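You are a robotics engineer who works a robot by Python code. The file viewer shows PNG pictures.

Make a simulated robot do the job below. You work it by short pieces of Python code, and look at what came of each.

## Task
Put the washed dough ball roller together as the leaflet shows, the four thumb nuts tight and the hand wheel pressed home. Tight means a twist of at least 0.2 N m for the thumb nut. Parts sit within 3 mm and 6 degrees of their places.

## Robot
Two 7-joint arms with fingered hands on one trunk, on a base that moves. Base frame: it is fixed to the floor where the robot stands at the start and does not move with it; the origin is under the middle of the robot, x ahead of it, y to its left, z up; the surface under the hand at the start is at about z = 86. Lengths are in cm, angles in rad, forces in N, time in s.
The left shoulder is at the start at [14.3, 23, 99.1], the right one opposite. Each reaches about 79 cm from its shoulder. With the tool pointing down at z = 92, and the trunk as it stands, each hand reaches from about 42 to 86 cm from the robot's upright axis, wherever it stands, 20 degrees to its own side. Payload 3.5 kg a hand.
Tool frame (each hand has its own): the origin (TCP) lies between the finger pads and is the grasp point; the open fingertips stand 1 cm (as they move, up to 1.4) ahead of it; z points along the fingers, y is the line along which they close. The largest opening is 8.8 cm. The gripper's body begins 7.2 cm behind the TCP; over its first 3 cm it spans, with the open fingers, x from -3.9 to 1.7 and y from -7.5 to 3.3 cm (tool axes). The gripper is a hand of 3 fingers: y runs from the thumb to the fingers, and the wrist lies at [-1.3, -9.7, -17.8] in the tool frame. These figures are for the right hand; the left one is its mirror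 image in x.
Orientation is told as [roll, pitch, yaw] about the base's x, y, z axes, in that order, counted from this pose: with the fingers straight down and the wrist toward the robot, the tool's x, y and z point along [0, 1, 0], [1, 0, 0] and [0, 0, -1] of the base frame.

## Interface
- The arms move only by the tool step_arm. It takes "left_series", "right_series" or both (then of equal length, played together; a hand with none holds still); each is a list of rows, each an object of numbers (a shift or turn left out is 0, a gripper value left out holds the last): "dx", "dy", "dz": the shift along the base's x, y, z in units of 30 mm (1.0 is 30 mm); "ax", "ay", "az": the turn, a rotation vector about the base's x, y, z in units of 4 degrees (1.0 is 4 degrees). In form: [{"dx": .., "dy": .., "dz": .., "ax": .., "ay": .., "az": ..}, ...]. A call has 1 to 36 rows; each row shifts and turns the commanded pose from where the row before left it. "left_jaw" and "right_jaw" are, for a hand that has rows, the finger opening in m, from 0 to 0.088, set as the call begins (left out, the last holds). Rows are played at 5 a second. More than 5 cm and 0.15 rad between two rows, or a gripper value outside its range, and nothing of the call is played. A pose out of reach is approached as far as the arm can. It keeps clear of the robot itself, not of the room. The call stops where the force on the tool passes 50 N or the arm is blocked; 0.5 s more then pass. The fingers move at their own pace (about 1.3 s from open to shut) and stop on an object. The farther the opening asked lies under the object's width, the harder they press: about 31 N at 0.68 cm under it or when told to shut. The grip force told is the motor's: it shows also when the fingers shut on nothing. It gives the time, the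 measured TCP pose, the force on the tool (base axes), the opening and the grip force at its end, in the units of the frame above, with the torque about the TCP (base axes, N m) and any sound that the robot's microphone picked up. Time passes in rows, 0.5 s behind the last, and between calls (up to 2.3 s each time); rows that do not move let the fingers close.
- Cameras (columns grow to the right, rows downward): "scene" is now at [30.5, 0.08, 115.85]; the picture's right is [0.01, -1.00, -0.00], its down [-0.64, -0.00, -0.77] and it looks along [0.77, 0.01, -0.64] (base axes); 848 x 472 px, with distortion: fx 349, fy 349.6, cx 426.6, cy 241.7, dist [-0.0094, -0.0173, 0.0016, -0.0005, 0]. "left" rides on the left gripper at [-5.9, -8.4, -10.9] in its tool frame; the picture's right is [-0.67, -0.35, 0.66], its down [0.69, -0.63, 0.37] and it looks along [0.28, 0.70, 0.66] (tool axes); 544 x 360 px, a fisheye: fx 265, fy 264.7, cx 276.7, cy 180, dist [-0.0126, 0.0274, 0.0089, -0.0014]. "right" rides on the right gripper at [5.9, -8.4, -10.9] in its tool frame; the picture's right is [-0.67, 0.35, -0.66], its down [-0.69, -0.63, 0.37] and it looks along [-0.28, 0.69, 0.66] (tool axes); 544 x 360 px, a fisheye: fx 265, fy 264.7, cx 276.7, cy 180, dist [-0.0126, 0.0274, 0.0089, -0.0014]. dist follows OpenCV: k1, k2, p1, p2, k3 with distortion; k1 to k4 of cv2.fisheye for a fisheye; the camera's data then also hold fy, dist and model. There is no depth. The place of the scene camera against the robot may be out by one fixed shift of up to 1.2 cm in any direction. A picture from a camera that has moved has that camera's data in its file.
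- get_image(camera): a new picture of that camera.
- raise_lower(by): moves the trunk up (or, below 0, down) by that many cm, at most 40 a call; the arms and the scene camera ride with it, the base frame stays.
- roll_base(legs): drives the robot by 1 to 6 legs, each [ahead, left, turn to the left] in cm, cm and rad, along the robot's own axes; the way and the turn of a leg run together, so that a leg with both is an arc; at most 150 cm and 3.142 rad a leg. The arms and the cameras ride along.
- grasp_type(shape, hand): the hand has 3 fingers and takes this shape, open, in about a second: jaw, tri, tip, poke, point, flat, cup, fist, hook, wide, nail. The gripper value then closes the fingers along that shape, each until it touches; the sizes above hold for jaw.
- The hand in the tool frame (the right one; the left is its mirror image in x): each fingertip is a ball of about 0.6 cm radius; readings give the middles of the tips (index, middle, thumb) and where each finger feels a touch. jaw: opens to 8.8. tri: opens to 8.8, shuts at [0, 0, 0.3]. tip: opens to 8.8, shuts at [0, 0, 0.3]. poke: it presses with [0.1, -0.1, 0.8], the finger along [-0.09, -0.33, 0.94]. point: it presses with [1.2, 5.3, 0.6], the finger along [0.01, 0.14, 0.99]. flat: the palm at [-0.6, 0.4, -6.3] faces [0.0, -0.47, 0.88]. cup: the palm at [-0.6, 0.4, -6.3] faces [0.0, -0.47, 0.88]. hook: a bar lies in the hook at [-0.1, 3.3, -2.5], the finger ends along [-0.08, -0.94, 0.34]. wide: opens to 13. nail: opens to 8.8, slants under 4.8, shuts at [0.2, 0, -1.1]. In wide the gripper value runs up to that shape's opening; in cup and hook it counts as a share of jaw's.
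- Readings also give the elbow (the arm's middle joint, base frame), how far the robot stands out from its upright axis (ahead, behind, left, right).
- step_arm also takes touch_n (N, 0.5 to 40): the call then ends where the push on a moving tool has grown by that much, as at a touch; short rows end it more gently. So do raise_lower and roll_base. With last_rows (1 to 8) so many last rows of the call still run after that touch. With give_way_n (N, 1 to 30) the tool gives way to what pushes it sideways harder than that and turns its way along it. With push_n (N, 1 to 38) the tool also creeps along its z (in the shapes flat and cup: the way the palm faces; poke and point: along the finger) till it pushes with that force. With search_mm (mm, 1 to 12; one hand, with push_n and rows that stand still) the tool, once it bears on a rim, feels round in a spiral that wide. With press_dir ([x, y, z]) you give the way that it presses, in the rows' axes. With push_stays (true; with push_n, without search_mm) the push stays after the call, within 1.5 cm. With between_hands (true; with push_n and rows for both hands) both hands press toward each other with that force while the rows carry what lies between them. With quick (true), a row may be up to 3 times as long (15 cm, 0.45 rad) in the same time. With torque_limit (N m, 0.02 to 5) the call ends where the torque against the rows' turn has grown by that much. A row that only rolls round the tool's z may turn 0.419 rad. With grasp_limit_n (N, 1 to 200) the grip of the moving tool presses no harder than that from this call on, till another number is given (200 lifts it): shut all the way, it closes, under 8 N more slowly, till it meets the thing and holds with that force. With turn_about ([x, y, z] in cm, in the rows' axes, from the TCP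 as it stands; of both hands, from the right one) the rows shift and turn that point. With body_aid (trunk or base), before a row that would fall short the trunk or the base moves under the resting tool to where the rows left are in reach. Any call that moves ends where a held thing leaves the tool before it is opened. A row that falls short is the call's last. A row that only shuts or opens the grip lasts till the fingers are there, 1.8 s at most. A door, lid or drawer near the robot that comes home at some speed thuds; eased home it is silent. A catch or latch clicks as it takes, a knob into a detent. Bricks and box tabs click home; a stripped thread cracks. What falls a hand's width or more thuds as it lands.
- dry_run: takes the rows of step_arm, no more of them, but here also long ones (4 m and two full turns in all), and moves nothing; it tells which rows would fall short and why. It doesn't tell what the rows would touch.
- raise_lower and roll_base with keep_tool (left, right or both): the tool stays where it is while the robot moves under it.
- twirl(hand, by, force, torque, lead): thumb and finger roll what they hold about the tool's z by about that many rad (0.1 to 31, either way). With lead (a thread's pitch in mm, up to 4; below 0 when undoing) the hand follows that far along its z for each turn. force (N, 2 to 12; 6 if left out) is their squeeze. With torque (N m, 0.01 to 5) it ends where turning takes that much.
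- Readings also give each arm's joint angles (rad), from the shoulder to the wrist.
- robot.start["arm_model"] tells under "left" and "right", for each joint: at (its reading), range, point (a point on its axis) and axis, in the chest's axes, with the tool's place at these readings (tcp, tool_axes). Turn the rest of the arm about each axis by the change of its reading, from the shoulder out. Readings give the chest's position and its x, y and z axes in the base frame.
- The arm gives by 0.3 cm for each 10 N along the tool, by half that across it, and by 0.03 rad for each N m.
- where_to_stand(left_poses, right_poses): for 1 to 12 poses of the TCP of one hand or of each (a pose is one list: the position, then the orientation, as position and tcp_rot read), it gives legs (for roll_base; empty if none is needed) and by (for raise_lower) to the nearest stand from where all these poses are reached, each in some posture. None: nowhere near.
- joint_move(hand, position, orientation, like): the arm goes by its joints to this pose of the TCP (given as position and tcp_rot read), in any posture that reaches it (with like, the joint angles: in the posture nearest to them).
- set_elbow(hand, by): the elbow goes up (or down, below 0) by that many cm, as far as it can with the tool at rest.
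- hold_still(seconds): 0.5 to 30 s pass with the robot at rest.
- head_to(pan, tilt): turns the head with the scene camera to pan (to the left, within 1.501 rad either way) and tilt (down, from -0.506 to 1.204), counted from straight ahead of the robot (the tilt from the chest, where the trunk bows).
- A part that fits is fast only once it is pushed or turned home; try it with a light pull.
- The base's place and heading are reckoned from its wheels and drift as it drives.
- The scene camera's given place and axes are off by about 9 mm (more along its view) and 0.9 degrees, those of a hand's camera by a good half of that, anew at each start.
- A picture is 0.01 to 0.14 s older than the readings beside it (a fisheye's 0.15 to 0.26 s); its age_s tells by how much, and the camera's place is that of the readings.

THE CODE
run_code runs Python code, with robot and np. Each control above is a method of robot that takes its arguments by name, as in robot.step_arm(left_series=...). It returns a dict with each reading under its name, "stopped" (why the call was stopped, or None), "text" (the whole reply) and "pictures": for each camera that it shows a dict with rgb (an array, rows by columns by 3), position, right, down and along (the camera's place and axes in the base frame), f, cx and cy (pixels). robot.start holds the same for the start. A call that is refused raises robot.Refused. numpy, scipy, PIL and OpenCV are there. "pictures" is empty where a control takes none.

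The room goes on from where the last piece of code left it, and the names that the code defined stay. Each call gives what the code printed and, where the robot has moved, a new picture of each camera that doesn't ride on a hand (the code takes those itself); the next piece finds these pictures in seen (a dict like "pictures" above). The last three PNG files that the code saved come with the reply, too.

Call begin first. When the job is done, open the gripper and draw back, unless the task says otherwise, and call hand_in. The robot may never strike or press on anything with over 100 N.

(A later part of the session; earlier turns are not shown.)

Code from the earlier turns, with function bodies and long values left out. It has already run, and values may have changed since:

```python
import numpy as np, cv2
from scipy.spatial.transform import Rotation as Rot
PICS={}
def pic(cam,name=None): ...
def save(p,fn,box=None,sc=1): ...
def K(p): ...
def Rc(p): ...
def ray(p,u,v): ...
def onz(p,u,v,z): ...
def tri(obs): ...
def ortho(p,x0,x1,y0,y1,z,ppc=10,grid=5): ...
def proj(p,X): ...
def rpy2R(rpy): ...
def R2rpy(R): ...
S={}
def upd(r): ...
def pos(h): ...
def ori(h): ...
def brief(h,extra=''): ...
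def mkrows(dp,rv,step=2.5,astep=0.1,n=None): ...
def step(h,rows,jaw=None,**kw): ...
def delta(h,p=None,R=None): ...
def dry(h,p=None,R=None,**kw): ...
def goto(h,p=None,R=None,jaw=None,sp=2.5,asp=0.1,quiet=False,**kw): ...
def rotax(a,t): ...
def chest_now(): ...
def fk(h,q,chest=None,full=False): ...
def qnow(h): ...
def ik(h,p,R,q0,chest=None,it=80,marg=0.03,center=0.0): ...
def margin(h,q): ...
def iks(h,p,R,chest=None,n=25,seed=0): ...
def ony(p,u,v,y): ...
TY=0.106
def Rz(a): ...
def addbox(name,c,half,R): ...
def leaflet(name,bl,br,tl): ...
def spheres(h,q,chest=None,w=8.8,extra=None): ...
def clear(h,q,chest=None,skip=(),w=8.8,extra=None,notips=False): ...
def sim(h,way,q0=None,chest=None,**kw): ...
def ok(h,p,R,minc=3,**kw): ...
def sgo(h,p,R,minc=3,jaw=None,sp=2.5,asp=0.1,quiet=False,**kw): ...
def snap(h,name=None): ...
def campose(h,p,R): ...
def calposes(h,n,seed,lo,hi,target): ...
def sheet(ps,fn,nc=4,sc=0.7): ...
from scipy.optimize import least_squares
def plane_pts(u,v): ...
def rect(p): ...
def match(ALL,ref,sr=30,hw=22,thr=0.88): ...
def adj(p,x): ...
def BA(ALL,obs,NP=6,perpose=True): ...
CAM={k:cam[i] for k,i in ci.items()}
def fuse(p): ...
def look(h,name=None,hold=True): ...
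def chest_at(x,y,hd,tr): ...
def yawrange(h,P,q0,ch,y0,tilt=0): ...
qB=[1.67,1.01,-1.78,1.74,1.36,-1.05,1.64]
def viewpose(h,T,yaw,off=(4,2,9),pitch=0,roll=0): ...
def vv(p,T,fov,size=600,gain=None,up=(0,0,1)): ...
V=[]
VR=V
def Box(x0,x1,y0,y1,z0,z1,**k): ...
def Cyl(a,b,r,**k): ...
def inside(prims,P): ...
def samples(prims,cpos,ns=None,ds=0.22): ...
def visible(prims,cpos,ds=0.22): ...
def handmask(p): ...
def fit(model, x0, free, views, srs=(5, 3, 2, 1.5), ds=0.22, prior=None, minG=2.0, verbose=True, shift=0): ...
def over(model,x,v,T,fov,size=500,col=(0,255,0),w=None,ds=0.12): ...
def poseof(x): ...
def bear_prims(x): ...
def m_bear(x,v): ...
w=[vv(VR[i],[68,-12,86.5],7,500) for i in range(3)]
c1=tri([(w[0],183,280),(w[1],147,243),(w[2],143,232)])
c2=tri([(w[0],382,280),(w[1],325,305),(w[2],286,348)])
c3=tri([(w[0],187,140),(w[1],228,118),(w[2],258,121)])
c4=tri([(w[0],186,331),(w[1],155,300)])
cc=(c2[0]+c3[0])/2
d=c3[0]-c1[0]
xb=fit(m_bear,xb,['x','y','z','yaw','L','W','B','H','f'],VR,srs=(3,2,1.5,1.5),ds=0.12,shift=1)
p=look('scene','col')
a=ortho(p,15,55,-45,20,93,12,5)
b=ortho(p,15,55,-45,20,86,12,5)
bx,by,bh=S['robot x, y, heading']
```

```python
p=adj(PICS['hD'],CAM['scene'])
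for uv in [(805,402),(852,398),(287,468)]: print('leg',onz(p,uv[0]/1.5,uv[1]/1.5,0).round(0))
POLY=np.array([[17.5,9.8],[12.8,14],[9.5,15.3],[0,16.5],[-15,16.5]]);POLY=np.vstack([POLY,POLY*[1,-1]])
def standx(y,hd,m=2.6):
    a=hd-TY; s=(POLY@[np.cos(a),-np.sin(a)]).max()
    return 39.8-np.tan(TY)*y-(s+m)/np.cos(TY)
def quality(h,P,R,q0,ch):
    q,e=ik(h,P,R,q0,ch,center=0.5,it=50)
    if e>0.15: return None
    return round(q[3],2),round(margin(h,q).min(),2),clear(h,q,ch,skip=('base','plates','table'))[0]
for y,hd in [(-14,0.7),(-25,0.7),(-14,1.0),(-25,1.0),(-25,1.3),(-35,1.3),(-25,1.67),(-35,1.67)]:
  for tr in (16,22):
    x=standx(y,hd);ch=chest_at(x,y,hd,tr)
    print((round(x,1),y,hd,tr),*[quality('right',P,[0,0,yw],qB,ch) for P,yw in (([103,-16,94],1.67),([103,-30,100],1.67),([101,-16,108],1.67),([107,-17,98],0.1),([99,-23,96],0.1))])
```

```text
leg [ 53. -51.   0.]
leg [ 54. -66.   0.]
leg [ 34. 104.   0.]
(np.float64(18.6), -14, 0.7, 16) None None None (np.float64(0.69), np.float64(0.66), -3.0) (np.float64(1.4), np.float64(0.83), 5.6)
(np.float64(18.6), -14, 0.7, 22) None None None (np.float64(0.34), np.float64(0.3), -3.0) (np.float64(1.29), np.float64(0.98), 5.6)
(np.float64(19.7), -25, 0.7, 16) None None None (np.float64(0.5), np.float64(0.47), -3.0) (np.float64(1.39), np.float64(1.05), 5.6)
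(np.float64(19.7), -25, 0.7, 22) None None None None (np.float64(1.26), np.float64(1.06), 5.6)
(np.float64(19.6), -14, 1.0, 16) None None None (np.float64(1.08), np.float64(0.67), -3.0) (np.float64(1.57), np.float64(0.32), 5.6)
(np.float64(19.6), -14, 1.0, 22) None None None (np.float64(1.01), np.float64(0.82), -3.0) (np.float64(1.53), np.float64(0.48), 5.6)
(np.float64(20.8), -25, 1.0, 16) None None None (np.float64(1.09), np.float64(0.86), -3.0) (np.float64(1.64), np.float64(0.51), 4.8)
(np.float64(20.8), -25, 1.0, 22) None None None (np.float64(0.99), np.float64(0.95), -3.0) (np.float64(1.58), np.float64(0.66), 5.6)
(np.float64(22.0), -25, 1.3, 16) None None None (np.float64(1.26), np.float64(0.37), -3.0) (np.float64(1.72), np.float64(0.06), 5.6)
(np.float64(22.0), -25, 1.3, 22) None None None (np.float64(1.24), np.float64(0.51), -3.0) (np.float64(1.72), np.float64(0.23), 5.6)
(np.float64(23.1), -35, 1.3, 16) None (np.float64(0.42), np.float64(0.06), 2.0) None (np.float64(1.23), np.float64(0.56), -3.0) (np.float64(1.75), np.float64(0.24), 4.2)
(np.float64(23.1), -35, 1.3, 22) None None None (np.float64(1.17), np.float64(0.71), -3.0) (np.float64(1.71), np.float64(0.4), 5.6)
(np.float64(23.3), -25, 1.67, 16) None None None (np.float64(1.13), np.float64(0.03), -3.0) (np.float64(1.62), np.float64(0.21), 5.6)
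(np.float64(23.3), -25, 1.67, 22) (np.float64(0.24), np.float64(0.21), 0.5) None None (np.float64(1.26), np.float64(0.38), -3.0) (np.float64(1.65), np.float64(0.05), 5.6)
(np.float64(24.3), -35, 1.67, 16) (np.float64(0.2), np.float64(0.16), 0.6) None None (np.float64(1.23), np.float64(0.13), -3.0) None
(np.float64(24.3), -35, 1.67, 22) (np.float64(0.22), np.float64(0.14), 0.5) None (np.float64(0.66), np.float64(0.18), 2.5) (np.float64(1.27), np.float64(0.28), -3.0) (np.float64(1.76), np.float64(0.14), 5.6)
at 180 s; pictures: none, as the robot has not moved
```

```python
def edge_dist(x,y): return (39.8-np.tan(TY)*y-x)*np.cos(TY)
def leg_to(x,y,**kw):
    bx,by,bh=S['robot x, y, heading']; d=Rz(-bh)@[x-bx,y-by,0]
    if np.hypot(d[0],d[1])<0.3: return
    r=upd(robot.roll_base(legs=[[float(d[0]),float(d[1]),0]],**kw)); 
    if r['stopped']: raise RuntimeError(r['stopped'])
def turn_to(hd,**kw):
    a=hd-S['robot x, y, heading'][2]
    if abs(a)<0.02: return
    r=upd(robot.roll_base(legs=[[0,0,float(a)]],**kw))
    if r['stopped']: raise RuntimeError(r['stopped'])
def back_x(y,d=23.8): return 39.8-np.tan(TY)*y-d/np.cos(TY)
sgo('left',[45,25,130],[0,0,0.1])
sgo('right',[72,-34,112],[0,0,0.4])
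bx,by,bh=S['robot x, y, heading']
leg_to(back_x(by),by,keep_tool='right'); leg_to(back_x(-25),-25,keep_tool='right'); print(S['robot x, y, heading']); brief('right')
turn_to(0.55,keep_tool='right'); print(S['robot x, y, heading'],qnow('right')); brief('right')
sgo('right',[82,-32,112],[0,0,0.6])
turn_to(1.0,keep_tool='right'); print(S['robot x, y, heading'],qnow('right')); brief('right')
upd(robot.head_to(pan=-0.95,tilt=1.0))
```

```text
left p [44.98, 25.04, 129.96] r [0.002, -0.01, 0.107] F [-0.4, 0.6, -0.3] T [-0.03, 0.0, 0.03] w 8.77 g 0.0 stop: None
   >> left joints allow a turn about the tool's z of: [0.349, -1.222]
 right p [71.99, -33.91, 111.96] r [0.003, 0.002, 0.399] F [0.1, -1.0, -0.2] T [-0.01, 0.0, 0.01] w 8.8 g 0.0 stop: None
   >> right joints allow a turn about the tool's z of: [2.094, -1.396]
[18.5, -24.75, 0.108]
 right p [72.0, -33.88, 112.06] r [0.001, 0.003, 0.398] F [0.6, 0.8, 0.8] T [0.0, -0.01, 0.05] w 8.8 g 0.1 stop: None
[18.95, -24.45, 0.545] [ 1.478  1.97  -1.121  2.295  1.861 -1.358  1.344]
 right p [71.86, -34.24, 111.95] r [0.001, 0.006, 0.398] F [-0.3, -0.5, 1.2] T [0.02, 0.0, -0.01] w 8.8 g 0.1 stop: None
 right p [81.86, -31.98, 112.05] r [0.003, 0.001, 0.6] F [0.5, 0.2, -0.3] T [0.0, 0.01, 0.0] w 8.8 g 0.0 stop: None
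   >> right joints allow a turn about the tool's z of: [1.571, -1.396]
[18.93, -24.92, 1.006] [ 1.389  2.562 -1.414  2.061  2.101 -1.     0.539]
 right p [81.95, -31.54, 111.96] r [0.003, 0.002, 0.605] F [0.0, -0.2, 0.3] T [0.04, 0.01, -0.01] w 8.8 g 0.1 stop: None
at 198 s; pictures: scene
```

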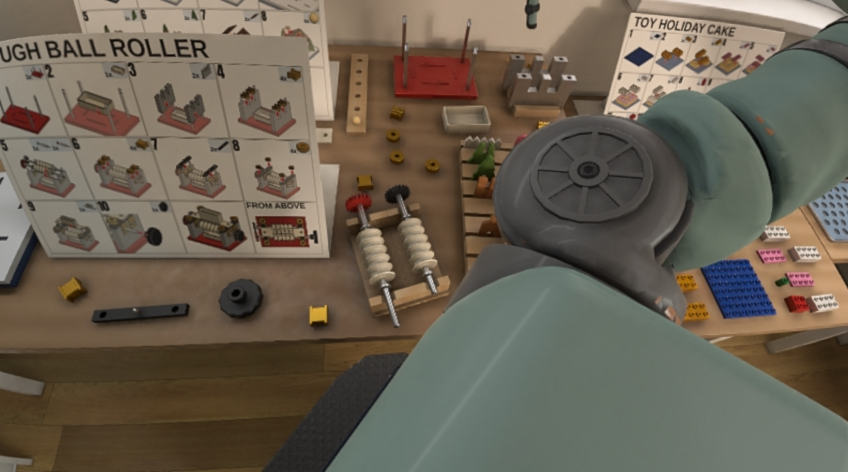

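```python
def quality(h,P,R,q0,ch):
    q,e=ik(h,P,R,q0,ch,center=0.5,it=50)
    if e>0.15: return '   --    '
    return '%.2f/%.2f'%(q[3],margin(h,q).min())
PS=(([100.5,-18.5,94],1.27),([99.5,-17.5,108],1.27),([93,-29,96],1.27),([104,-19,98],0.0),([97,-23,96],-0.3),([101,-44,94],0.1),([108,-46,87],0.1),([87,-47,87],0.1),([87,-16,87],0.3),([75,-17,87],0.3))
for y,hd in [(-15,0.7),(-22,0.7),(-15,0.85),(-22,0.85),(-28,0.85),(-20,1.0),(-28,1.0)]:
  for tr in (13.5,19.5):
    x=standx(y,hd);ch=chest_at(x,y,hd,tr)
    print('%.1f %d %.2f %.1f |'%(x,y,hd,tr),*[quality('right',P,[0,0,yw],qB,ch) for P,yw in PS])
```

```text
18.7 -15 0.70 13.5 | 0.69/0.50    --     1.21/0.03 1.07/1.04 1.54/0.82 1.05/0.60    --     1.74/0.20 2.01/0.51 2.48/0.03
18.7 -15 0.70 19.5 | 0.29/0.25    --     1.11/0.29 0.94/0.90 1.44/0.97 0.96/0.55    --     1.67/0.43 1.86/0.65 2.35/0.17
19.4 -22 0.70 13.5 | 0.77/0.54 0.38/0.34 1.35/0.17 1.04/1.00 1.51/0.98 1.26/0.62 0.62/0.59 1.93/0.22 1.96/0.55 2.42/0.09
19.4 -22 0.70 19.5 | 0.43/0.40 0.19/0.16 1.25/0.30 0.87/0.84 1.40/1.02 1.18/0.79    --     1.84/0.45 1.80/0.71 2.28/0.24
19.2 -15 0.85 13.5 | 0.85/0.34 0.60/0.39 1.25/0.22 1.22/0.76 1.65/0.54 1.05/0.39    --     1.73/0.13 2.10/0.41    --    
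19.2 -15 0.85 19.5 | 0.72/0.50 0.65/0.43 1.20/0.03 1.14/0.91 1.58/0.70 1.03/0.30    --     1.69/0.33 1.98/0.53 2.45/0.06
19.9 -22 0.85 13.5 | 0.97/0.34 0.73/0.42 1.41/0.24 1.22/0.90 1.65/0.70 1.30/0.38 0.72/0.29 1.93/0.05 2.08/0.43    --    
19.9 -22 0.85 19.5 | 0.81/0.50 0.74/0.47 1.37/0.05 1.12/1.04 1.57/0.85 1.26/0.56 0.45/0.42 1.88/0.28 1.95/0.57 2.40/0.11
20.5 -28 0.85 13.5 | 0.99/0.44 0.74/0.49 1.50/0.27 1.17/1.04 1.60/0.85 1.45/0.42 0.97/0.59 2.07/0.06 2.02/0.49 2.46/0.05
20.5 -28 0.85 19.5 | 0.81/0.56 0.73/0.54 1.44/0.20 1.04/1.01 1.51/0.99 1.39/0.59 0.78/0.63 2.00/0.32 1.87/0.64 2.31/0.20
20.3 -20 1.00 13.5 | 1.05/0.03 0.85/0.18 1.39/0.15 1.34/0.59 1.74/0.38 1.23/0.19    --     1.84/0.07 2.18/0.31    --    
20.3 -20 1.00 19.5 | 0.94/0.45 0.92/0.12 1.38/0.26 1.29/0.73 1.69/0.54 1.23/0.35    --     1.81/0.13 2.07/0.45 2.48/0.03
21.1 -28 1.00 13.5 | 1.14/0.17 0.93/0.31 1.55/0.26 1.32/0.75 1.72/0.58 1.46/0.20 0.99/0.33    --     2.14/0.38    --    
21.1 -28 1.00 19.5 | 1.02/0.36 0.96/0.33 1.52/0.28 1.24/0.90 1.65/0.73 1.45/0.38 0.89/0.28 2.02/0.15 2.00/0.51 2.44/0.08
at 198 s; pictures: none, as the robot has not moved
```

```python
sgo('right',[86,-30,112],[0,0,0.3])
turn_to(0.87,keep_tool='right'); leg_to(20.4,-28,keep_tool='right')
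r=upd(robot.raise_lower(by=-6,keep_tool='right')); print(S['robot x, y, heading'],S['trunk travel left (down, up)'],qnow('right'),S['right_elbow']); brief('right');brief('left')
upd(robot.head_to(pan=-0.75,tilt=0.55))
addbox('wall',[121,-10,120],[10,200,100],Rz(TY)); addbox('base',[101,-23,91.4],[7,9,5.6],Rz(TY)); addbox('plates',[97.5,-45,91],[7,6,5.2],Rz(TY))
VP=[([98,-22,90],0.0,(4,3,13)),([98,-22,90],0.8,(5,3,13)),([98,-22,90],-0.7,(5,2,13)),([87,-30,88],0.3,(4,2,12))]
for T,yaw,off in VP:
    P,R=viewpose('right',T,yaw,off); print(P.round(1),ok('right',P,R))
```

```text
right p [86.19, -29.99, 112.03] r [0.003, 0.002, 0.298] F [-0.8, 0.2, 0.3] T [-0.01, 0.04, 0.01] w 8.8 g 0.1 stop: None
   >> right joints allow a turn about the tool's z of: [1.92, -1.396]
[20.26, -28.12, 0.873] [-19.4, 26.1] [ 1.215  2.225 -0.853  1.955  2.049 -1.419  1.244] [61.01, -57.79, 126.4]
 right p [85.9, -29.72, 112.04] r [-0.002, 0.005, 0.3] F [0.2, 0.3, 0.0] T [-0.02, 0.0, 0.01] w 8.8 g 0.0 stop: None
 left p [13.16, 17.16, 124.07] r [-0.001, -0.008, 0.874] F [-1.5, -0.5, -0.1] T [0.01, 0.01, 0.01] w 8.77 g 0.0 stop: None
[ 95. -26. 103.] (True, ((5.1, 'base', 'tip'), np.float64(0.0), np.float64(0.41)), 'every row is in reach')
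[ 99.5 -27.6 103. ] (True, ((5.1, 'base', 'tip'), np.float64(0.0), np.float64(0.39)), 'every row is in reach')
[ 93.2 -24.5 103. ] (True, ((5.1, 'base', 'tip'), np.float64(0.0), np.float64(0.27)), 'every row is in reach')
[ 86.3 -34.4 100. ] (False, ((1.6, 'rack', 'tip'), np.float64(0.0), np.float64(0.25)), 'every row is in reach')
at 206 s; pictures: scene
```

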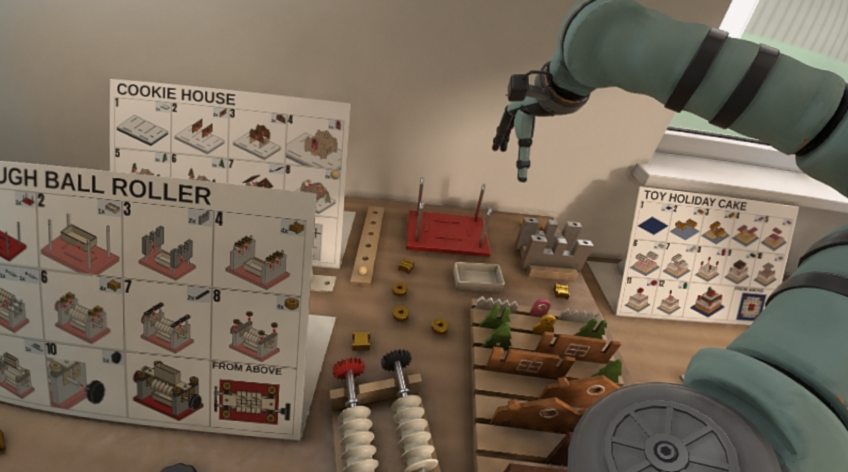

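```python
VB=[]
for P,yaw in [([86,-32,104],0.3),([95,-26,104],0.0),([99.5,-27.6,104],0.8),([93,-24.5,104],-0.7),([95,-46,104],0.0),([97,-47,104],0.6),([95,-42,104],-0.7)]:
    try: sgo('right',P,[0,0,yaw],quiet=True)
    except RuntimeError as e: print(e); continue
    VB.append(look('right'))
sheet([vv(VB[i],[99,-23,89],26,520) for i in (0,1,2)]+[vv(VB[i],[99,-45,89],24,520) for i in (4,5,6)],'a.png',3,1)
```

```text
at 226 s; pictures: scene, a.png
```

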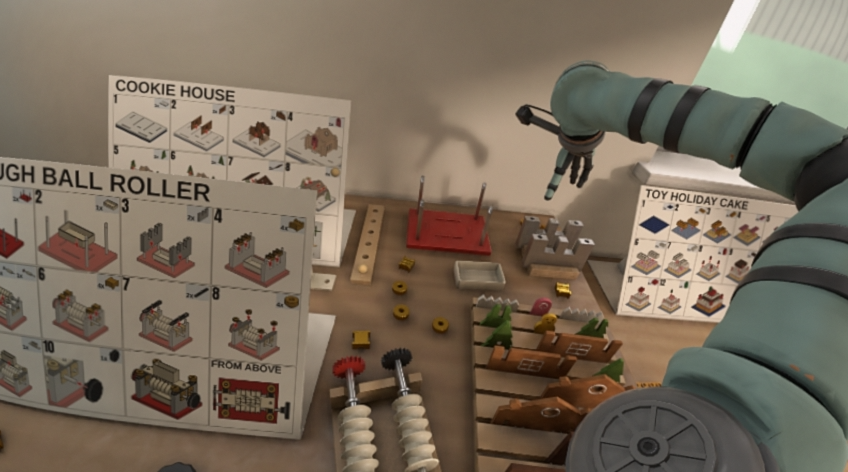

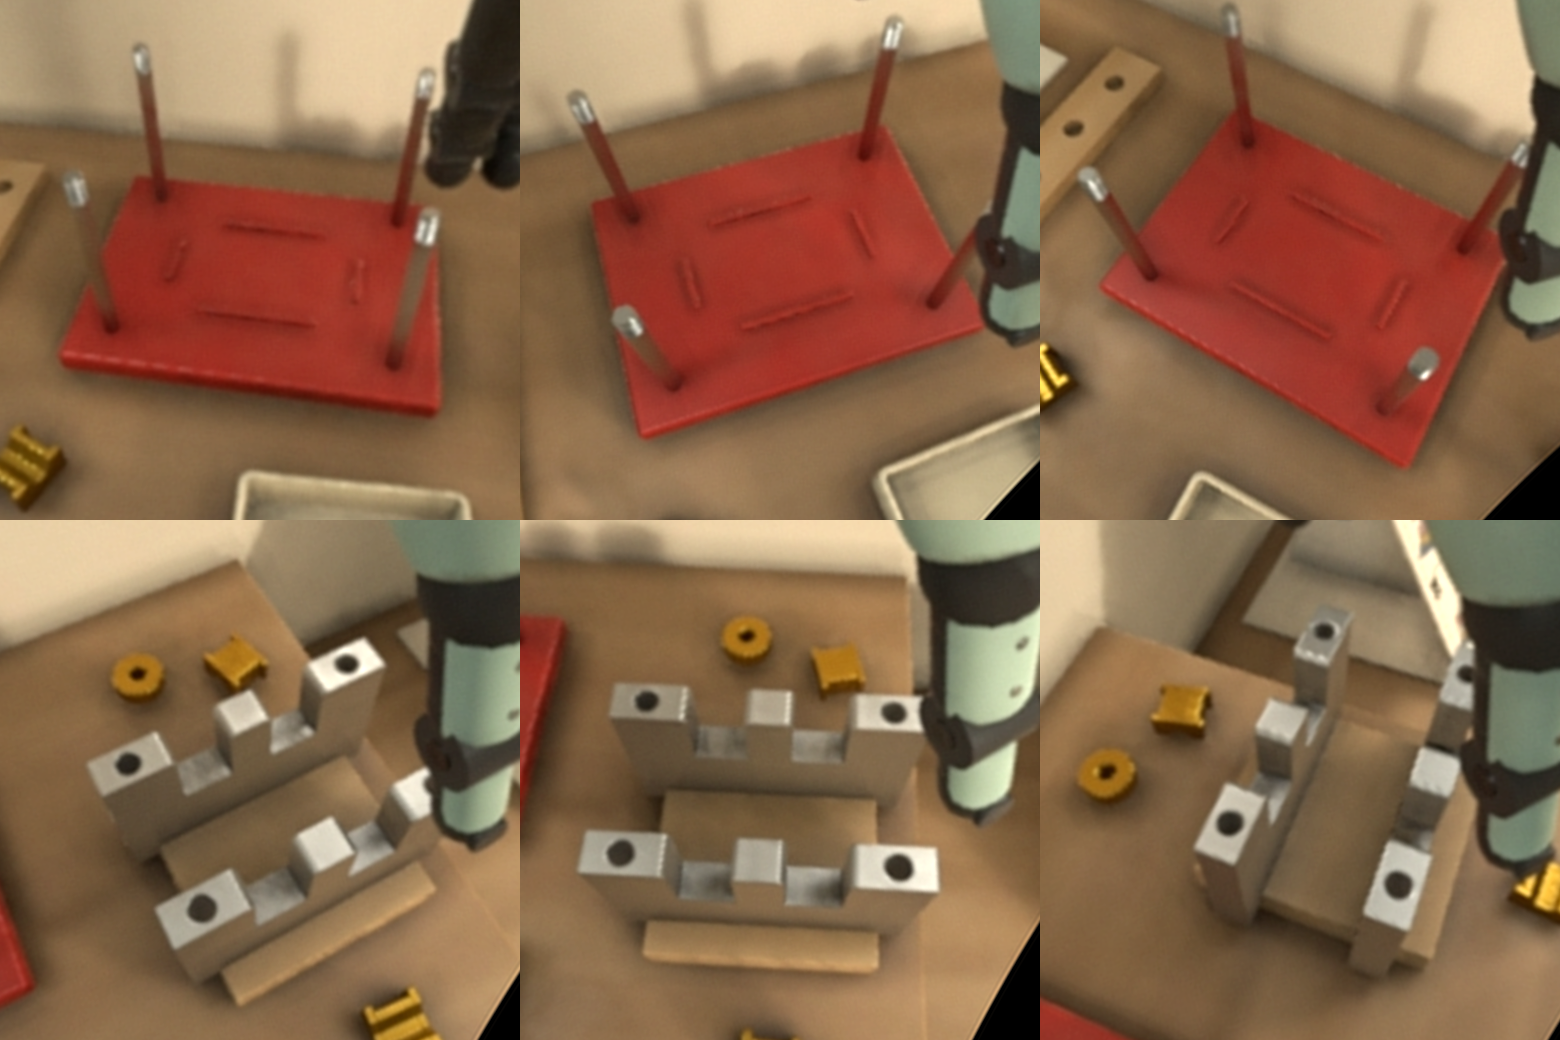

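```python
w=[vv(VB[i],[99,-23,89],26,520) for i in (0,1,2)]
fl=tri([(w[0],62,353),(w[1],122,430),(w[2],62,287)]);bl=tri([(w[0],135,178),(w[1],72,202),(w[2],199,116)]);fr=tri([(w[0],438,403),(w[2],367,462)])
s1=tri([(w[0],74,175),(w[1],104,312),(w[2],47,173)]);s2=tri([(w[0],140,47),(w[1],56,95),(w[2],191,7)]);s3=tri([(w[0],430,213),(w[2],387,353)]);s4=tri([(w[0],427,72),(w[1],375,21)])
for a in (fl,bl,fr,s1,s2,s3,s4): print(a[0].round(2),np.abs(a[1]).max())
def base_prims(x,ridges=True):
    L,W,T=x['BL']/2,x['BW']/2,x['BT'];pr=[Box(-L,L,-W,W,0,T)]
    for sx in(-1,1):
        for sy in(-1,1): pr.append(Cyl([sx*x['SX'],sy*x['SY'],T],[sx*x['SX'],sy*x['SY'],x['SH']],x['SR']))
    if ridges:
        for s in(-1,1):
            pr.append(Box(-x['r1'],x['r1'],s*x['RY'],s*(x['RY']+x['rw']),T,T+x['rh'])); pr.append(Box(s*x['RX'],s*(x['RX']+x['rw']),-x['r2'],x['r2'],T,T+x['rh']))
    return pr
def m_base(x,v): return (base_prims(x),)+poseof(x)
c=(s1[0]+s2[0]+s3[0]+s4[0])/4;d=s3[0]-s1[0]+s4[0]-s2[0]
XB=dict(x=c[0],y=c[1],z=86.0,yaw=np.arctan2(d[1],d[0]),BL=np.linalg.norm(fr[0]-fl[0]),BW=np.linalg.norm(bl[0]-fl[0]),BT=fl[0][2]-86,SX=np.linalg.norm(d)/4,SY=np.linalg.norm(s2[0]-s1[0])/2,SH=c[2]-86,SR=0.35,r1=2.7,r2=1.6,RX=4.5,RY=3.0,rw=0.3,rh=0.25)
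print(XB)
XB=fit(lambda x,v:(base_prims(x,False),)+poseof(x),XB,['x','y','yaw','BL','BW','BT','SX','SY','SR'],VB[:4],shift=1)
XB=fit(lambda x,v:(base_prims(x,False),)+poseof(x),XB,['x','y','z','yaw','BL','BW','BT','SX','SY','SR','SH'],VB[:4],shift=1,srs=(2,1.5))
w=[vv(VB[i],[99,-45,89],24,520) for i in (4,5,6)]
h1=tri([(w[0],128,243),(w[1],127,181),(w[2],189,303)]);h2=tri([(w[0],346,144),(w[1],374,192),(w[2],284,111)]);h3=tri([(w[0],202,388),(w[1],101,333),(w[2],358,365)]);h4=tri([(w[1],378,348),(w[2],427,154)])
for a in (h1,h2,h3,h4): print(a[0].round(2),np.abs(a[1]).max())
# side plate: local x = thickness, y = length
def plate_prims(x,ox=0,oz=0,holes=True):
    t,L,H=x['PT']/2,x['PL']/2,x['PH'];a,b=x['AY']-x['SW']/2,x['AY']+x['SW']/2;zs=H-x['SD']
    pr=[Box(ox-t,ox+t,-L,L,oz,oz+zs),Box(ox-t,ox+t,-a,a,oz,oz+H),Box(ox-t,ox+t,b,L,oz,oz+H),Box(ox-t,ox+t,-L,-b,oz,oz+H)]
    if holes: pr+=[Cyl([ox,s*x['HY'],oz+H-1],[ox,s*x['HY'],oz+H+.001],x['HR'],neg=True,nocap=(0,)) for s in(1,-1)]
    return pr
def m_plate_st(x,v): return (plate_prims(x)+[Box(-2.5,-x['PT']/2-0.02,-4.6,4.6,0,1.6,occ=1)],)+poseof(x)
XP=[]
for a,b in ((h1,h2),(h3,h4)):
    c=(a[0]+b[0])/2;d=a[0]-b[0]
    x=dict(x=c[0],y=c[1],z=86.0,yaw=np.arctan2(d[1],d[0])-np.pi/2,PT=1.6,PL=12.2,PH=c[2]-86,AY=1.85,SW=2.1,SD=2.8,HY=np.linalg.norm(d)/2,HR=0.45)
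    XP.append(fit(m_plate_st,x,['x','y','yaw','PT','PL','PH','AY','SW','SD','HY','HR'],VB[4:7],shift=1,srs=(3,2,1.5,1.5),ds=0.15))
sheet([over(m_base,XB,VB[1],[99,-23,89],22,750),over(m_plate_st,XP[1],VB[5],[97,-45,90],17,750)],'a.png',2,1)
```

```text
[ 92.26 -15.16  87.15] 2.9
[105.53 -13.34  86.64] 3.9
[ 94.46 -32.65  87.09] 0.6
[ 94.27 -16.89  97.  ] 2.2
[103.96 -15.61  96.85] 1.3
[ 96.09 -30.35  96.75] 0.7
[105.36 -29.21  96.99] 1.9
{'x': np.float64(99.92093390151787), 'y': np.float64(-23.015925982711806), 'z': 86.0, 'yaw': np.float64(-1.4526609966654334), 'BL': np.float64(17.625731869831526), 'BW': np.float64(13.401308481441397), 'BT': np.float64(1.1481805205707758), 'SX': np.float64(6.814235005593627), 'SY': np.float64(4.8883254320758835), 'SH': np.float64(10.897324190860928), 'SR': 0.35, 'r1': 2.7, 'r2': 1.6, 'RX': 4.5, 'RY': 3.0, 'rw': 0.3, 'rh': 0.25}
{'x': 99.749, 'y': -23.025, 'yaw': -1.446, 'BL': 18.092, 'BW': 13.395, 'BT': 1.022, 'SX': 6.824, 'SY': 4.819, 'SR': 0.375} med 0.17 n 3028 in 0.86 [[0.5, -0.3], [1.3, -0.6], [0.8, -0.2], [2.1, -0.1]]
{'x': 99.653, 'y': -23.053, 'z': 86.433, 'yaw': -1.446, 'BL': 17.903, 'BW': 13.296, 'BT': 0.922, 'SX': 6.758, 'SY': 4.765, 'SR': 0.371, 'SH': 10.678} med 0.16 n 3054 in 0.86 [[-0.4, 0.5], [0.6, -0.6], [0.6, 0.3], [0.9, 0.0]]
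[ 98.96 -39.74  94.22] 0.5
[100.2  -49.25  94.21] 0.8
[ 92.79 -40.55  94.22] 1.0
[ 94.05 -50.06  94.17] 0.1
{'x': 99.486, 'y': -44.464, 'yaw': 0.13, 'PT': 1.562, 'PL': 12.198, 'PH': 8.365, 'AY': 2.015, 'SW': 2.309, 'SD': 3.019, 'HY': 4.758, 'HR': 0.455} med 0.15 n 1724 in 0.88 [[-0.1, -0.1], [0.2, 0.2], [-0.8, 0.0]]
{'x': 93.462, 'y': -45.282, 'yaw': 0.131, 'PT': 1.597, 'PL': 12.58, 'PH': 7.754, 'AY': 2.028, 'SW': 2.408, 'SD': 3.14, 'HY': 4.874, 'HR': 0.478} med 0.16 n 1528 in 0.87 [[1.6, -0.2], [1.2, -0.9], [2.8, 0.2]]
at 226 s; pictures: a.png
```

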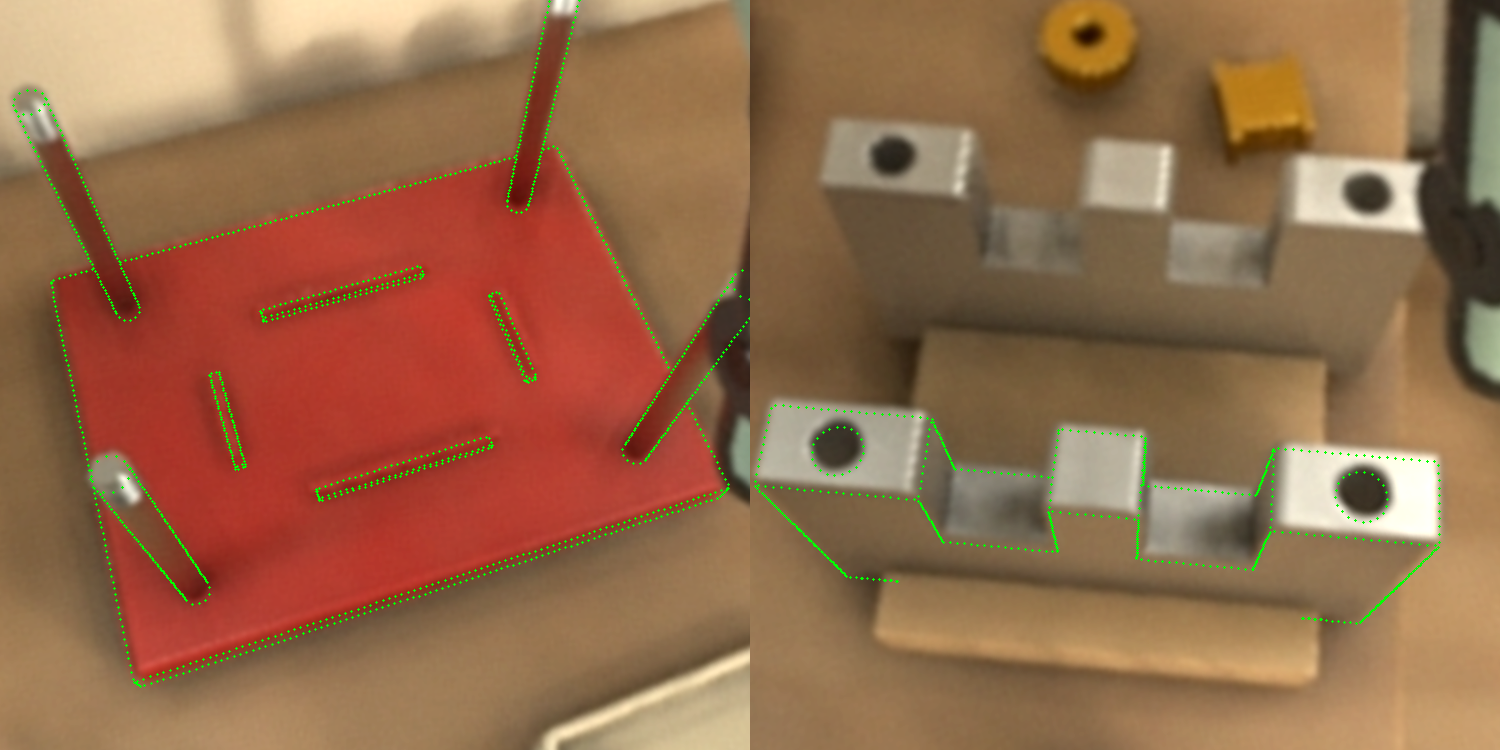

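```python
def fit(model,x0,free,views,srs=(5,3,2,1.5),ds=0.22,prior=None,minG=2.0,verbose=True,shift=None):
    x=dict(x0); ims=[cv2.GaussianBlur(v['rgb'].astype('f4'),(0,0),0.5) for v in views]; nv=len(views); sh=np.zeros((nv,3))
    if shift is None: shift=nv>1
    nf=len(free)
    for sr in srs:
        data=[]
        for j,(v,im) in enumerate(zip(views,ims)):
            prims,R,t=model(x,v);t=t+sh[j];cp=(v['position']-t)@R
            idx,nn=visible(prims,cp,ds)
            if len(idx)==0: data.append((idx,nn,0,0,0));continue
            P,T=samples(prims,cp,nn)[:2];P=P[idx]@R.T+t;T=T[idx]@R.T
            uv=proj(v,P);tn=proj(v,P+0.05*T)-uv;ln=np.linalg.norm(tn,axis=1);tn/=np.maximum(ln,1e-9)[:,None];n=np.c_[-tn[:,1],tn[:,0]]
            H,W=im.shape[:2];okm=(uv[:,0]>4)&(uv[:,0]<W-5)&(uv[:,1]>4)&(uv[:,1]<H-5)
            okm[okm]=handmask(v)[np.round(uv[okm,1]).astype(int),np.round(uv[okm,0]).astype(int)]
            s=np.arange(-sr-0.5,sr+0.51,0.25);prof=0
            for o in(-0.7,0,0.7):
                G=uv[:,None]+n[:,None]*s[None,:,None]+o*tn[:,None]
                prof=prof+cv2.remap(im,G[...,0].astype('f4'),G[...,1].astype('f4'),cv2.INTER_CUBIC)/3
            g=np.linalg.norm(prof[:,4:]-prof[:,:-4],axis=2);s2=s[2:-2]
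            pk=np.zeros_like(g,bool);pk[:,1:-1]=(g[:,1:-1]>=g[:,2:])&(g[:,1:-1]>g[:,:-2])
            sc=np.sqrt(g)*pk*np.exp(-0.5*(s2/(0.8*sr))**2);k=sc.argmax(1);ar=np.arange(len(k));okm&=(sc.max(1)>0)&(g[ar,k]>minG)
            k=np.clip(k,1,g.shape[1]-2);den=g[ar,k-1]-2*g[ar,k]+g[ar,k+1];off=s2[k]+0.25*np.clip(0.5*(g[ar,k-1]-g[ar,k+1])/np.where(np.abs(den)<1e-6,-1,den),-1,1)
            w=np.sqrt(np.minimum(g[ar,k],25)/25*np.minimum(1,ln/0.05*ds/2))
            w=w*np.sqrt(20/max(20,(w[okm]**2).sum()))
            data.append((idx[okm],nn,(uv+n*off[:,None])[okm],n[okm],w[okm]))
        def raw(z):
            xx=dict(x);xx.update(zip(free,z[:nf]));out=[]
            for j,(v,(idx,nn,tg,n,w)) in enumerate(zip(views,data)):
                if len(idx)==0: continue
                prims,R,t=model(xx,v)
                if shift: t=t+z[nf+3*j:nf+3*j+3]
                P=samples(prims,(v['position']-t)@R,nn)[0][idx]@R.T+t
                out.append(((proj(v,P)-tg)*n).sum(1))
            return np.concatenate(out)
        Wt=np.concatenate([d[4] for d in data if len(d[0])])
        z=np.r_[[x[k] for k in free],sh.ravel() if shift else []].astype(float)
        pw=np.r_[[1/(prior or {}).get(k,1e3) for k in free],np.full(3*nv,1/0.05) if shift else []]; zp=np.r_[[x0[k] for k in free],np.zeros(3*nv) if shift else []]
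        for outer in range(2):
            r0=raw(z);J=np.array([(raw(z+1e-4*e)-r0)/1e-4 for e in np.eye(len(z))]).T;dz=np.zeros(len(z));c=max(0.4,sr/4)
            for it in range(12):
                r=r0+J@dz;ww=Wt**2/(1+(r/(c*max(1,3-it*0.5)))**2)/0.35**2
                Hs=(J.T*ww)@J+np.diag(pw**2)+1e-3*np.eye(len(z))
                dz=np.linalg.solve(Hs,-(J.T*ww)@r0-pw**2*(z-zp))
            z=z+dz
        x.update(zip(free,map(float,z[:nf])))
        if shift: sh=z[nf:].reshape(-1,3)
    r=raw(z); x['_med']=float(np.median(np.abs(r)));x['_n']=len(r);x['_in']=float((np.abs(r)<0.6).mean());x['_sd']=dict(zip(free,np.sqrt(np.diag(np.linalg.inv(Hs)))[:nf].round(3).tolist()))
    if verbose: print({k:round(x[k],3) for k in free},'med %.2f n %d in %.2f'%(x['_med'],x['_n'],x['_in']),('maxshift %.2f'%np.abs(sh).max()) if shift else '')
    return x
XB['z']=86.0;XB['BT']=1.2;XB['SH']=11
XB=fit(lambda x,v:(base_prims(x,False),)+poseof(x),XB,['x','y','z','yaw','BL','BW','BT','SX','SY','SR','SH'],VB[:4],srs=(3,2,1.5))
XB=fit(m_base,XB,['x','y','yaw','RX','RY','r1','r2'],VB[:4],srs=(3,2,1.5))
for i in (0,1):
    XP[i]['PH']=8.2
    XP[i]=fit(m_plate_st,XP[i],['x','y','yaw','PT','PL','PH','AY','SW','SD','HY','HR'],VB[4:7],srs=(3,2,1.5),ds=0.15)
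sgo('right',[86,-28,108],[0,0,0.2])
ims=[];TIPS={}
def jaw(h,w,n=1,**kw): return step(h,[{}]*n,jaw=w,**kw)
for shp in ['jaw','tri','tip','nail']:
    upd(robot.grasp_type(shape=shp,hand='right'))
    for w_ in (8.8,6,4,2.4,1.6):
        jaw('right',w_); upd(robot.hold_still(seconds=0.5)); TIPS[shp,w_]=S['right_fingertips']; print(shp,w_,S['right_gripper_width'],S['right_fingertips'])
        if w_==2.4:
            p=look('right',hold=False); ims.append(vv(p,p['tcp'],10,390))
sheet(ims,'a.png',4,1)
```

```text
{'x': 99.696, 'y': -23.093, 'z': 86.376, 'yaw': -1.447, 'BL': 17.932, 'BW': 13.315, 'BT': 0.947, 'SX': 6.772, 'SY': 4.778, 'SR': 0.372, 'SH': 10.707} med 0.21 n 3063 in 0.84 maxshift 0.06
{'x': 99.697, 'y': -23.093, 'yaw': -1.447, 'RX': 4.56, 'RY': 2.872, 'r1': 2.853, 'r2': 1.372} med 0.26 n 4117 in 0.78 maxshift 0.06
{'x': 99.55, 'y': -44.474, 'yaw': 0.13, 'PT': 1.573, 'PL': 12.269, 'PH': 8.25, 'AY': 2.006, 'SW': 2.388, 'SD': 3.032, 'HY': 4.782, 'HR': 0.458} med 0.21 n 1701 in 0.81 maxshift 0.02
{'x': 93.431, 'y': -45.28, 'yaw': 0.13, 'PT': 1.564, 'PL': 12.317, 'PH': 8.176, 'AY': 2.047, 'SW': 2.519, 'SD': 3.045, 'HY': 4.791, 'HR': 0.47} med 0.23 n 1450 in 0.77 maxshift 0.03
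 right p [85.98, -28.18, 107.96] r [-0.005, -0.005, 0.2] F [0.4, 0.3, 0.1] T [-0.02, -0.01, -0.02] w 8.8 g 0.0 stop: None
   >> right joints allow a turn about the tool's z of: [0.873, -1.571]
jaw 8.8 8.8 [[0.51, 4.92, 0.28], [-0.93, 4.95, 0.23], [-0.06, -4.98, 0.08]]
jaw 6 6.02 [[0.5, 3.61, 0.42], [-0.91, 3.52, 0.28], [-0.03, -3.59, 0.28]]
jaw 4 4.06 [[0.55, 2.56, 0.31], [-0.88, 2.64, 0.28], [-0.1, -2.71, 0.33]]
jaw 2.4 2.43 [[0.46, 1.82, 0.29], [-0.85, 1.8, 0.34], [0.0, -1.92, 0.19]]
jaw 1.6 1.59 [[0.5, 1.4, 0.32], [-0.89, 1.39, 0.31], [0.02, -1.46, 0.3]]
tri 8.8 8.08 [[0.69, 4.88, 0.21], [-0.64, 4.98, 0.31], [0.04, -4.98, 0.06]]
tri 6 5.85 [[0.71, 3.65, 0.31], [-0.65, 3.53, 0.32], [0.07, -3.61, 0.24]]
tri 4 3.99 [[0.73, 2.59, 0.34], [-0.82, 2.56, 0.37], [-0.17, -2.58, 0.15]]
tri 2.4 2.34 [[0.7, 1.82, 0.31], [-0.67, 1.79, 0.31], [-0.06, -1.77, 0.19]]
tri 1.6 1.69 [[0.72, 1.32, 0.29], [-0.77, 1.42, 0.35], [0.06, -1.48, 0.2]]
tip 8.8 8.2 [[-0.04, 4.89, 0.17], [-0.84, -0.26, -4.08], [-0.08, -4.93, 0.03]]
tip 6 5.91 [[0.02, 3.55, 0.33], [-0.85, -0.27, -4.11], [0.01, -3.67, 0.13]]
tip 4 3.96 [[0.0, 2.47, 0.28], [-0.68, -0.34, -3.9], [0.03, -2.68, 0.19]]
tip 2.4 2.59 [[-0.01, 1.8, 0.3], [-0.69, -0.26, -3.91], [0.0, -1.83, 0.2]]
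tip 1.6 1.73 [[0.1, 1.41, 0.35], [-0.73, -0.29, -3.94], [0.06, -1.45, 0.23]]
nail 8.8 7.59 [[-0.04, 4.97, 0.18], [-0.73, -0.29, -3.94], [0.08, -5.06, 0.09]]
nail 6 5.98 [[-0.06, 3.65, -0.41], [-0.7, -0.29, -3.87], [-0.03, -3.62, -0.4]]
nail 4 4.08 [[0.09, 2.56, -1.12], [-0.66, -0.23, -3.97], [-0.01, -2.62, -1.17]]
nail 2.4 2.4 [[0.15, 1.81, -1.03], [-0.66, -0.35, -3.88], [0.12, -1.83, -1.12]]
nail 1.6 1.56 [[0.31, 1.39, -0.99], [-0.68, -0.38, -3.96], [0.19, -1.41, -1.19]]
at 265 s; pictures: scene, a.png
```

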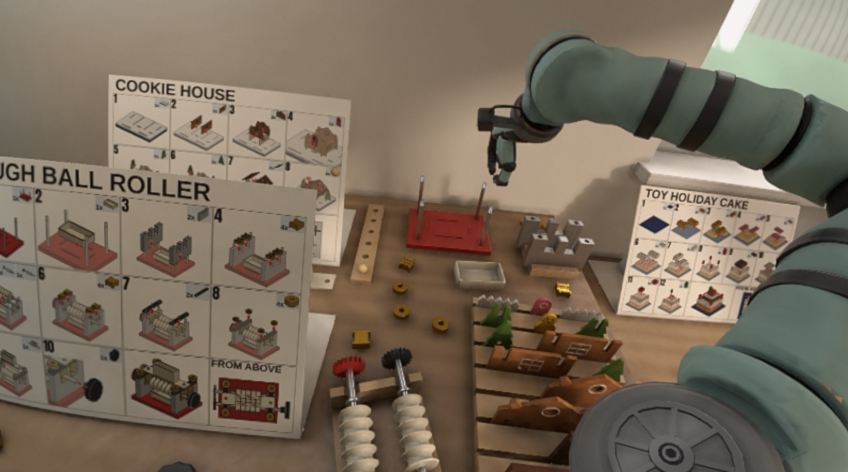

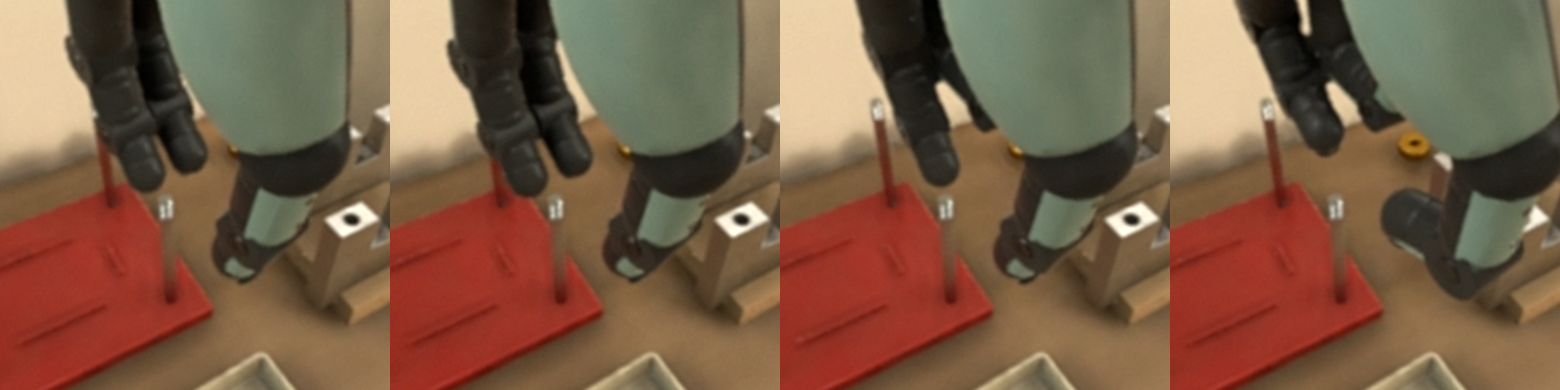

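```python
upd(robot.grasp_type(shape='tri',hand='right')); jaw('right',8.0)
addbox('rack',[63.5,-42,91.5],[12.5,12,6],Rz(0.03)); addbox('rack2',[78.5,-42,89.5],[3,12,4.5],Rz(0.03))
VT=[]
for P,yaw in [([86,-32,100],0.2),([89,-33,100],0.9),([84,-31,101],-0.5)]:
    sgo('right',P,[0,0,yaw],quiet=True,minc=2.5); VT.append(look('right'))
w=[vv(v,[86.5,-29.5,87.5],15,500) for v in VT]
sheet(w,'a.png',3,1)
```

```text
at 274 s; pictures: scene, a.png
```

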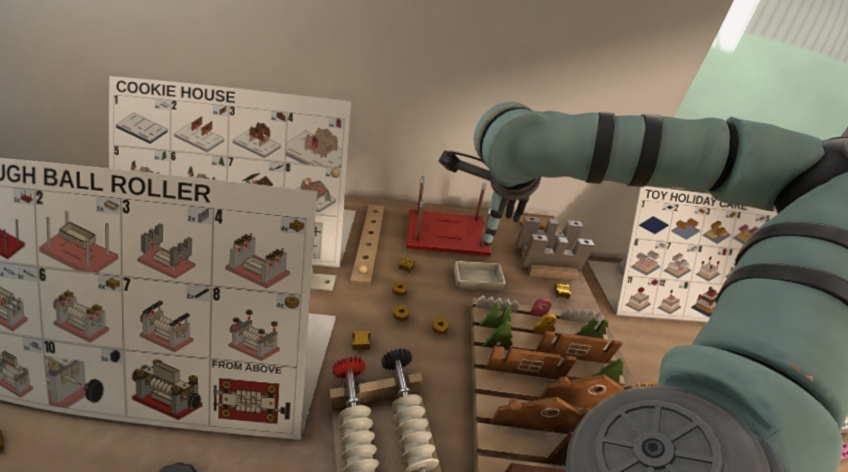

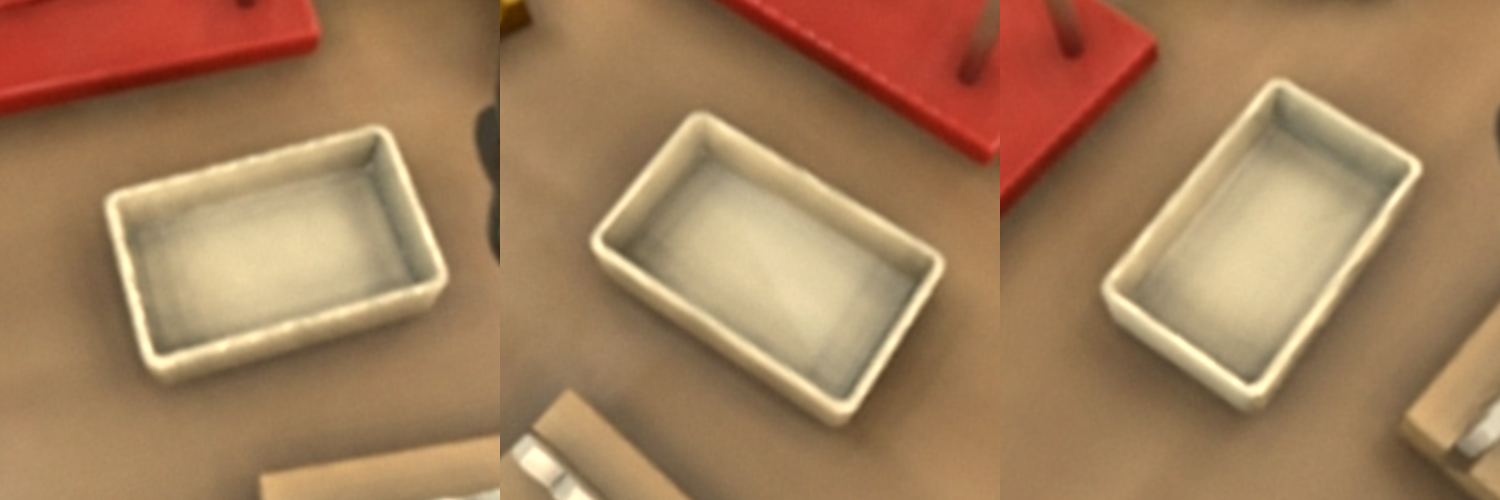

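```python
a=tri([(w[0],103,195),(w[1],200,110),(w[2],100,290)])[0];b=tri([(w[0],385,123),(w[1],447,263),(w[2],278,76)])[0];c=tri([(w[0],147,372),(w[1],88,241),(w[2],260,403)])[0]
def tray_prims(x):
    L,W,H,t=x['L']/2,x['W']/2,x['H'],x['t']
    return [Box(-L,L,-W,W,0,H),Box(-L+t,L-t,-W+t,W-t,0.2,H+.001,neg=True)]
def m_tray(x,v): return (tray_prims(x),)+poseof(x)
cc=(b+c)/2;d=b-a
XT=dict(x=cc[0],y=cc[1],z=86.0,yaw=np.arctan2(d[1],d[0]),L=np.linalg.norm(d),W=np.linalg.norm(a-c),H=cc[2]-86,t=0.25)
XT=fit(m_tray,XT,['x','y','yaw','L','W','H','t'],VT,srs=(3,2,1.5))
XT=fit(m_tray,XT,['x','y','z','yaw','L','W','H','t'],VT,srs=(1.5,1.5))
sheet([over(m_tray,XT,v,cc,13) for v in VT],'a.png',3,1)
save(ortho(VT[0],74,100,-45,-10,86,25,2),'b.png')
```

```text
{'x': 86.524, 'y': -30.171, 'yaw': -1.399, 'L': 9.028, 'W': 5.621, 'H': 2.2, 't': 0.291} med 0.21 n 1123 in 0.82 maxshift 0.06
{'x': 86.474, 'y': -30.162, 'z': 86.285, 'yaw': -1.4, 'L': 8.979, 'W': 5.585, 'H': 2.064, 't': 0.292} med 0.22 n 1107 in 0.85 maxshift 0.06
at 274 s; pictures: a.png, b.png
```

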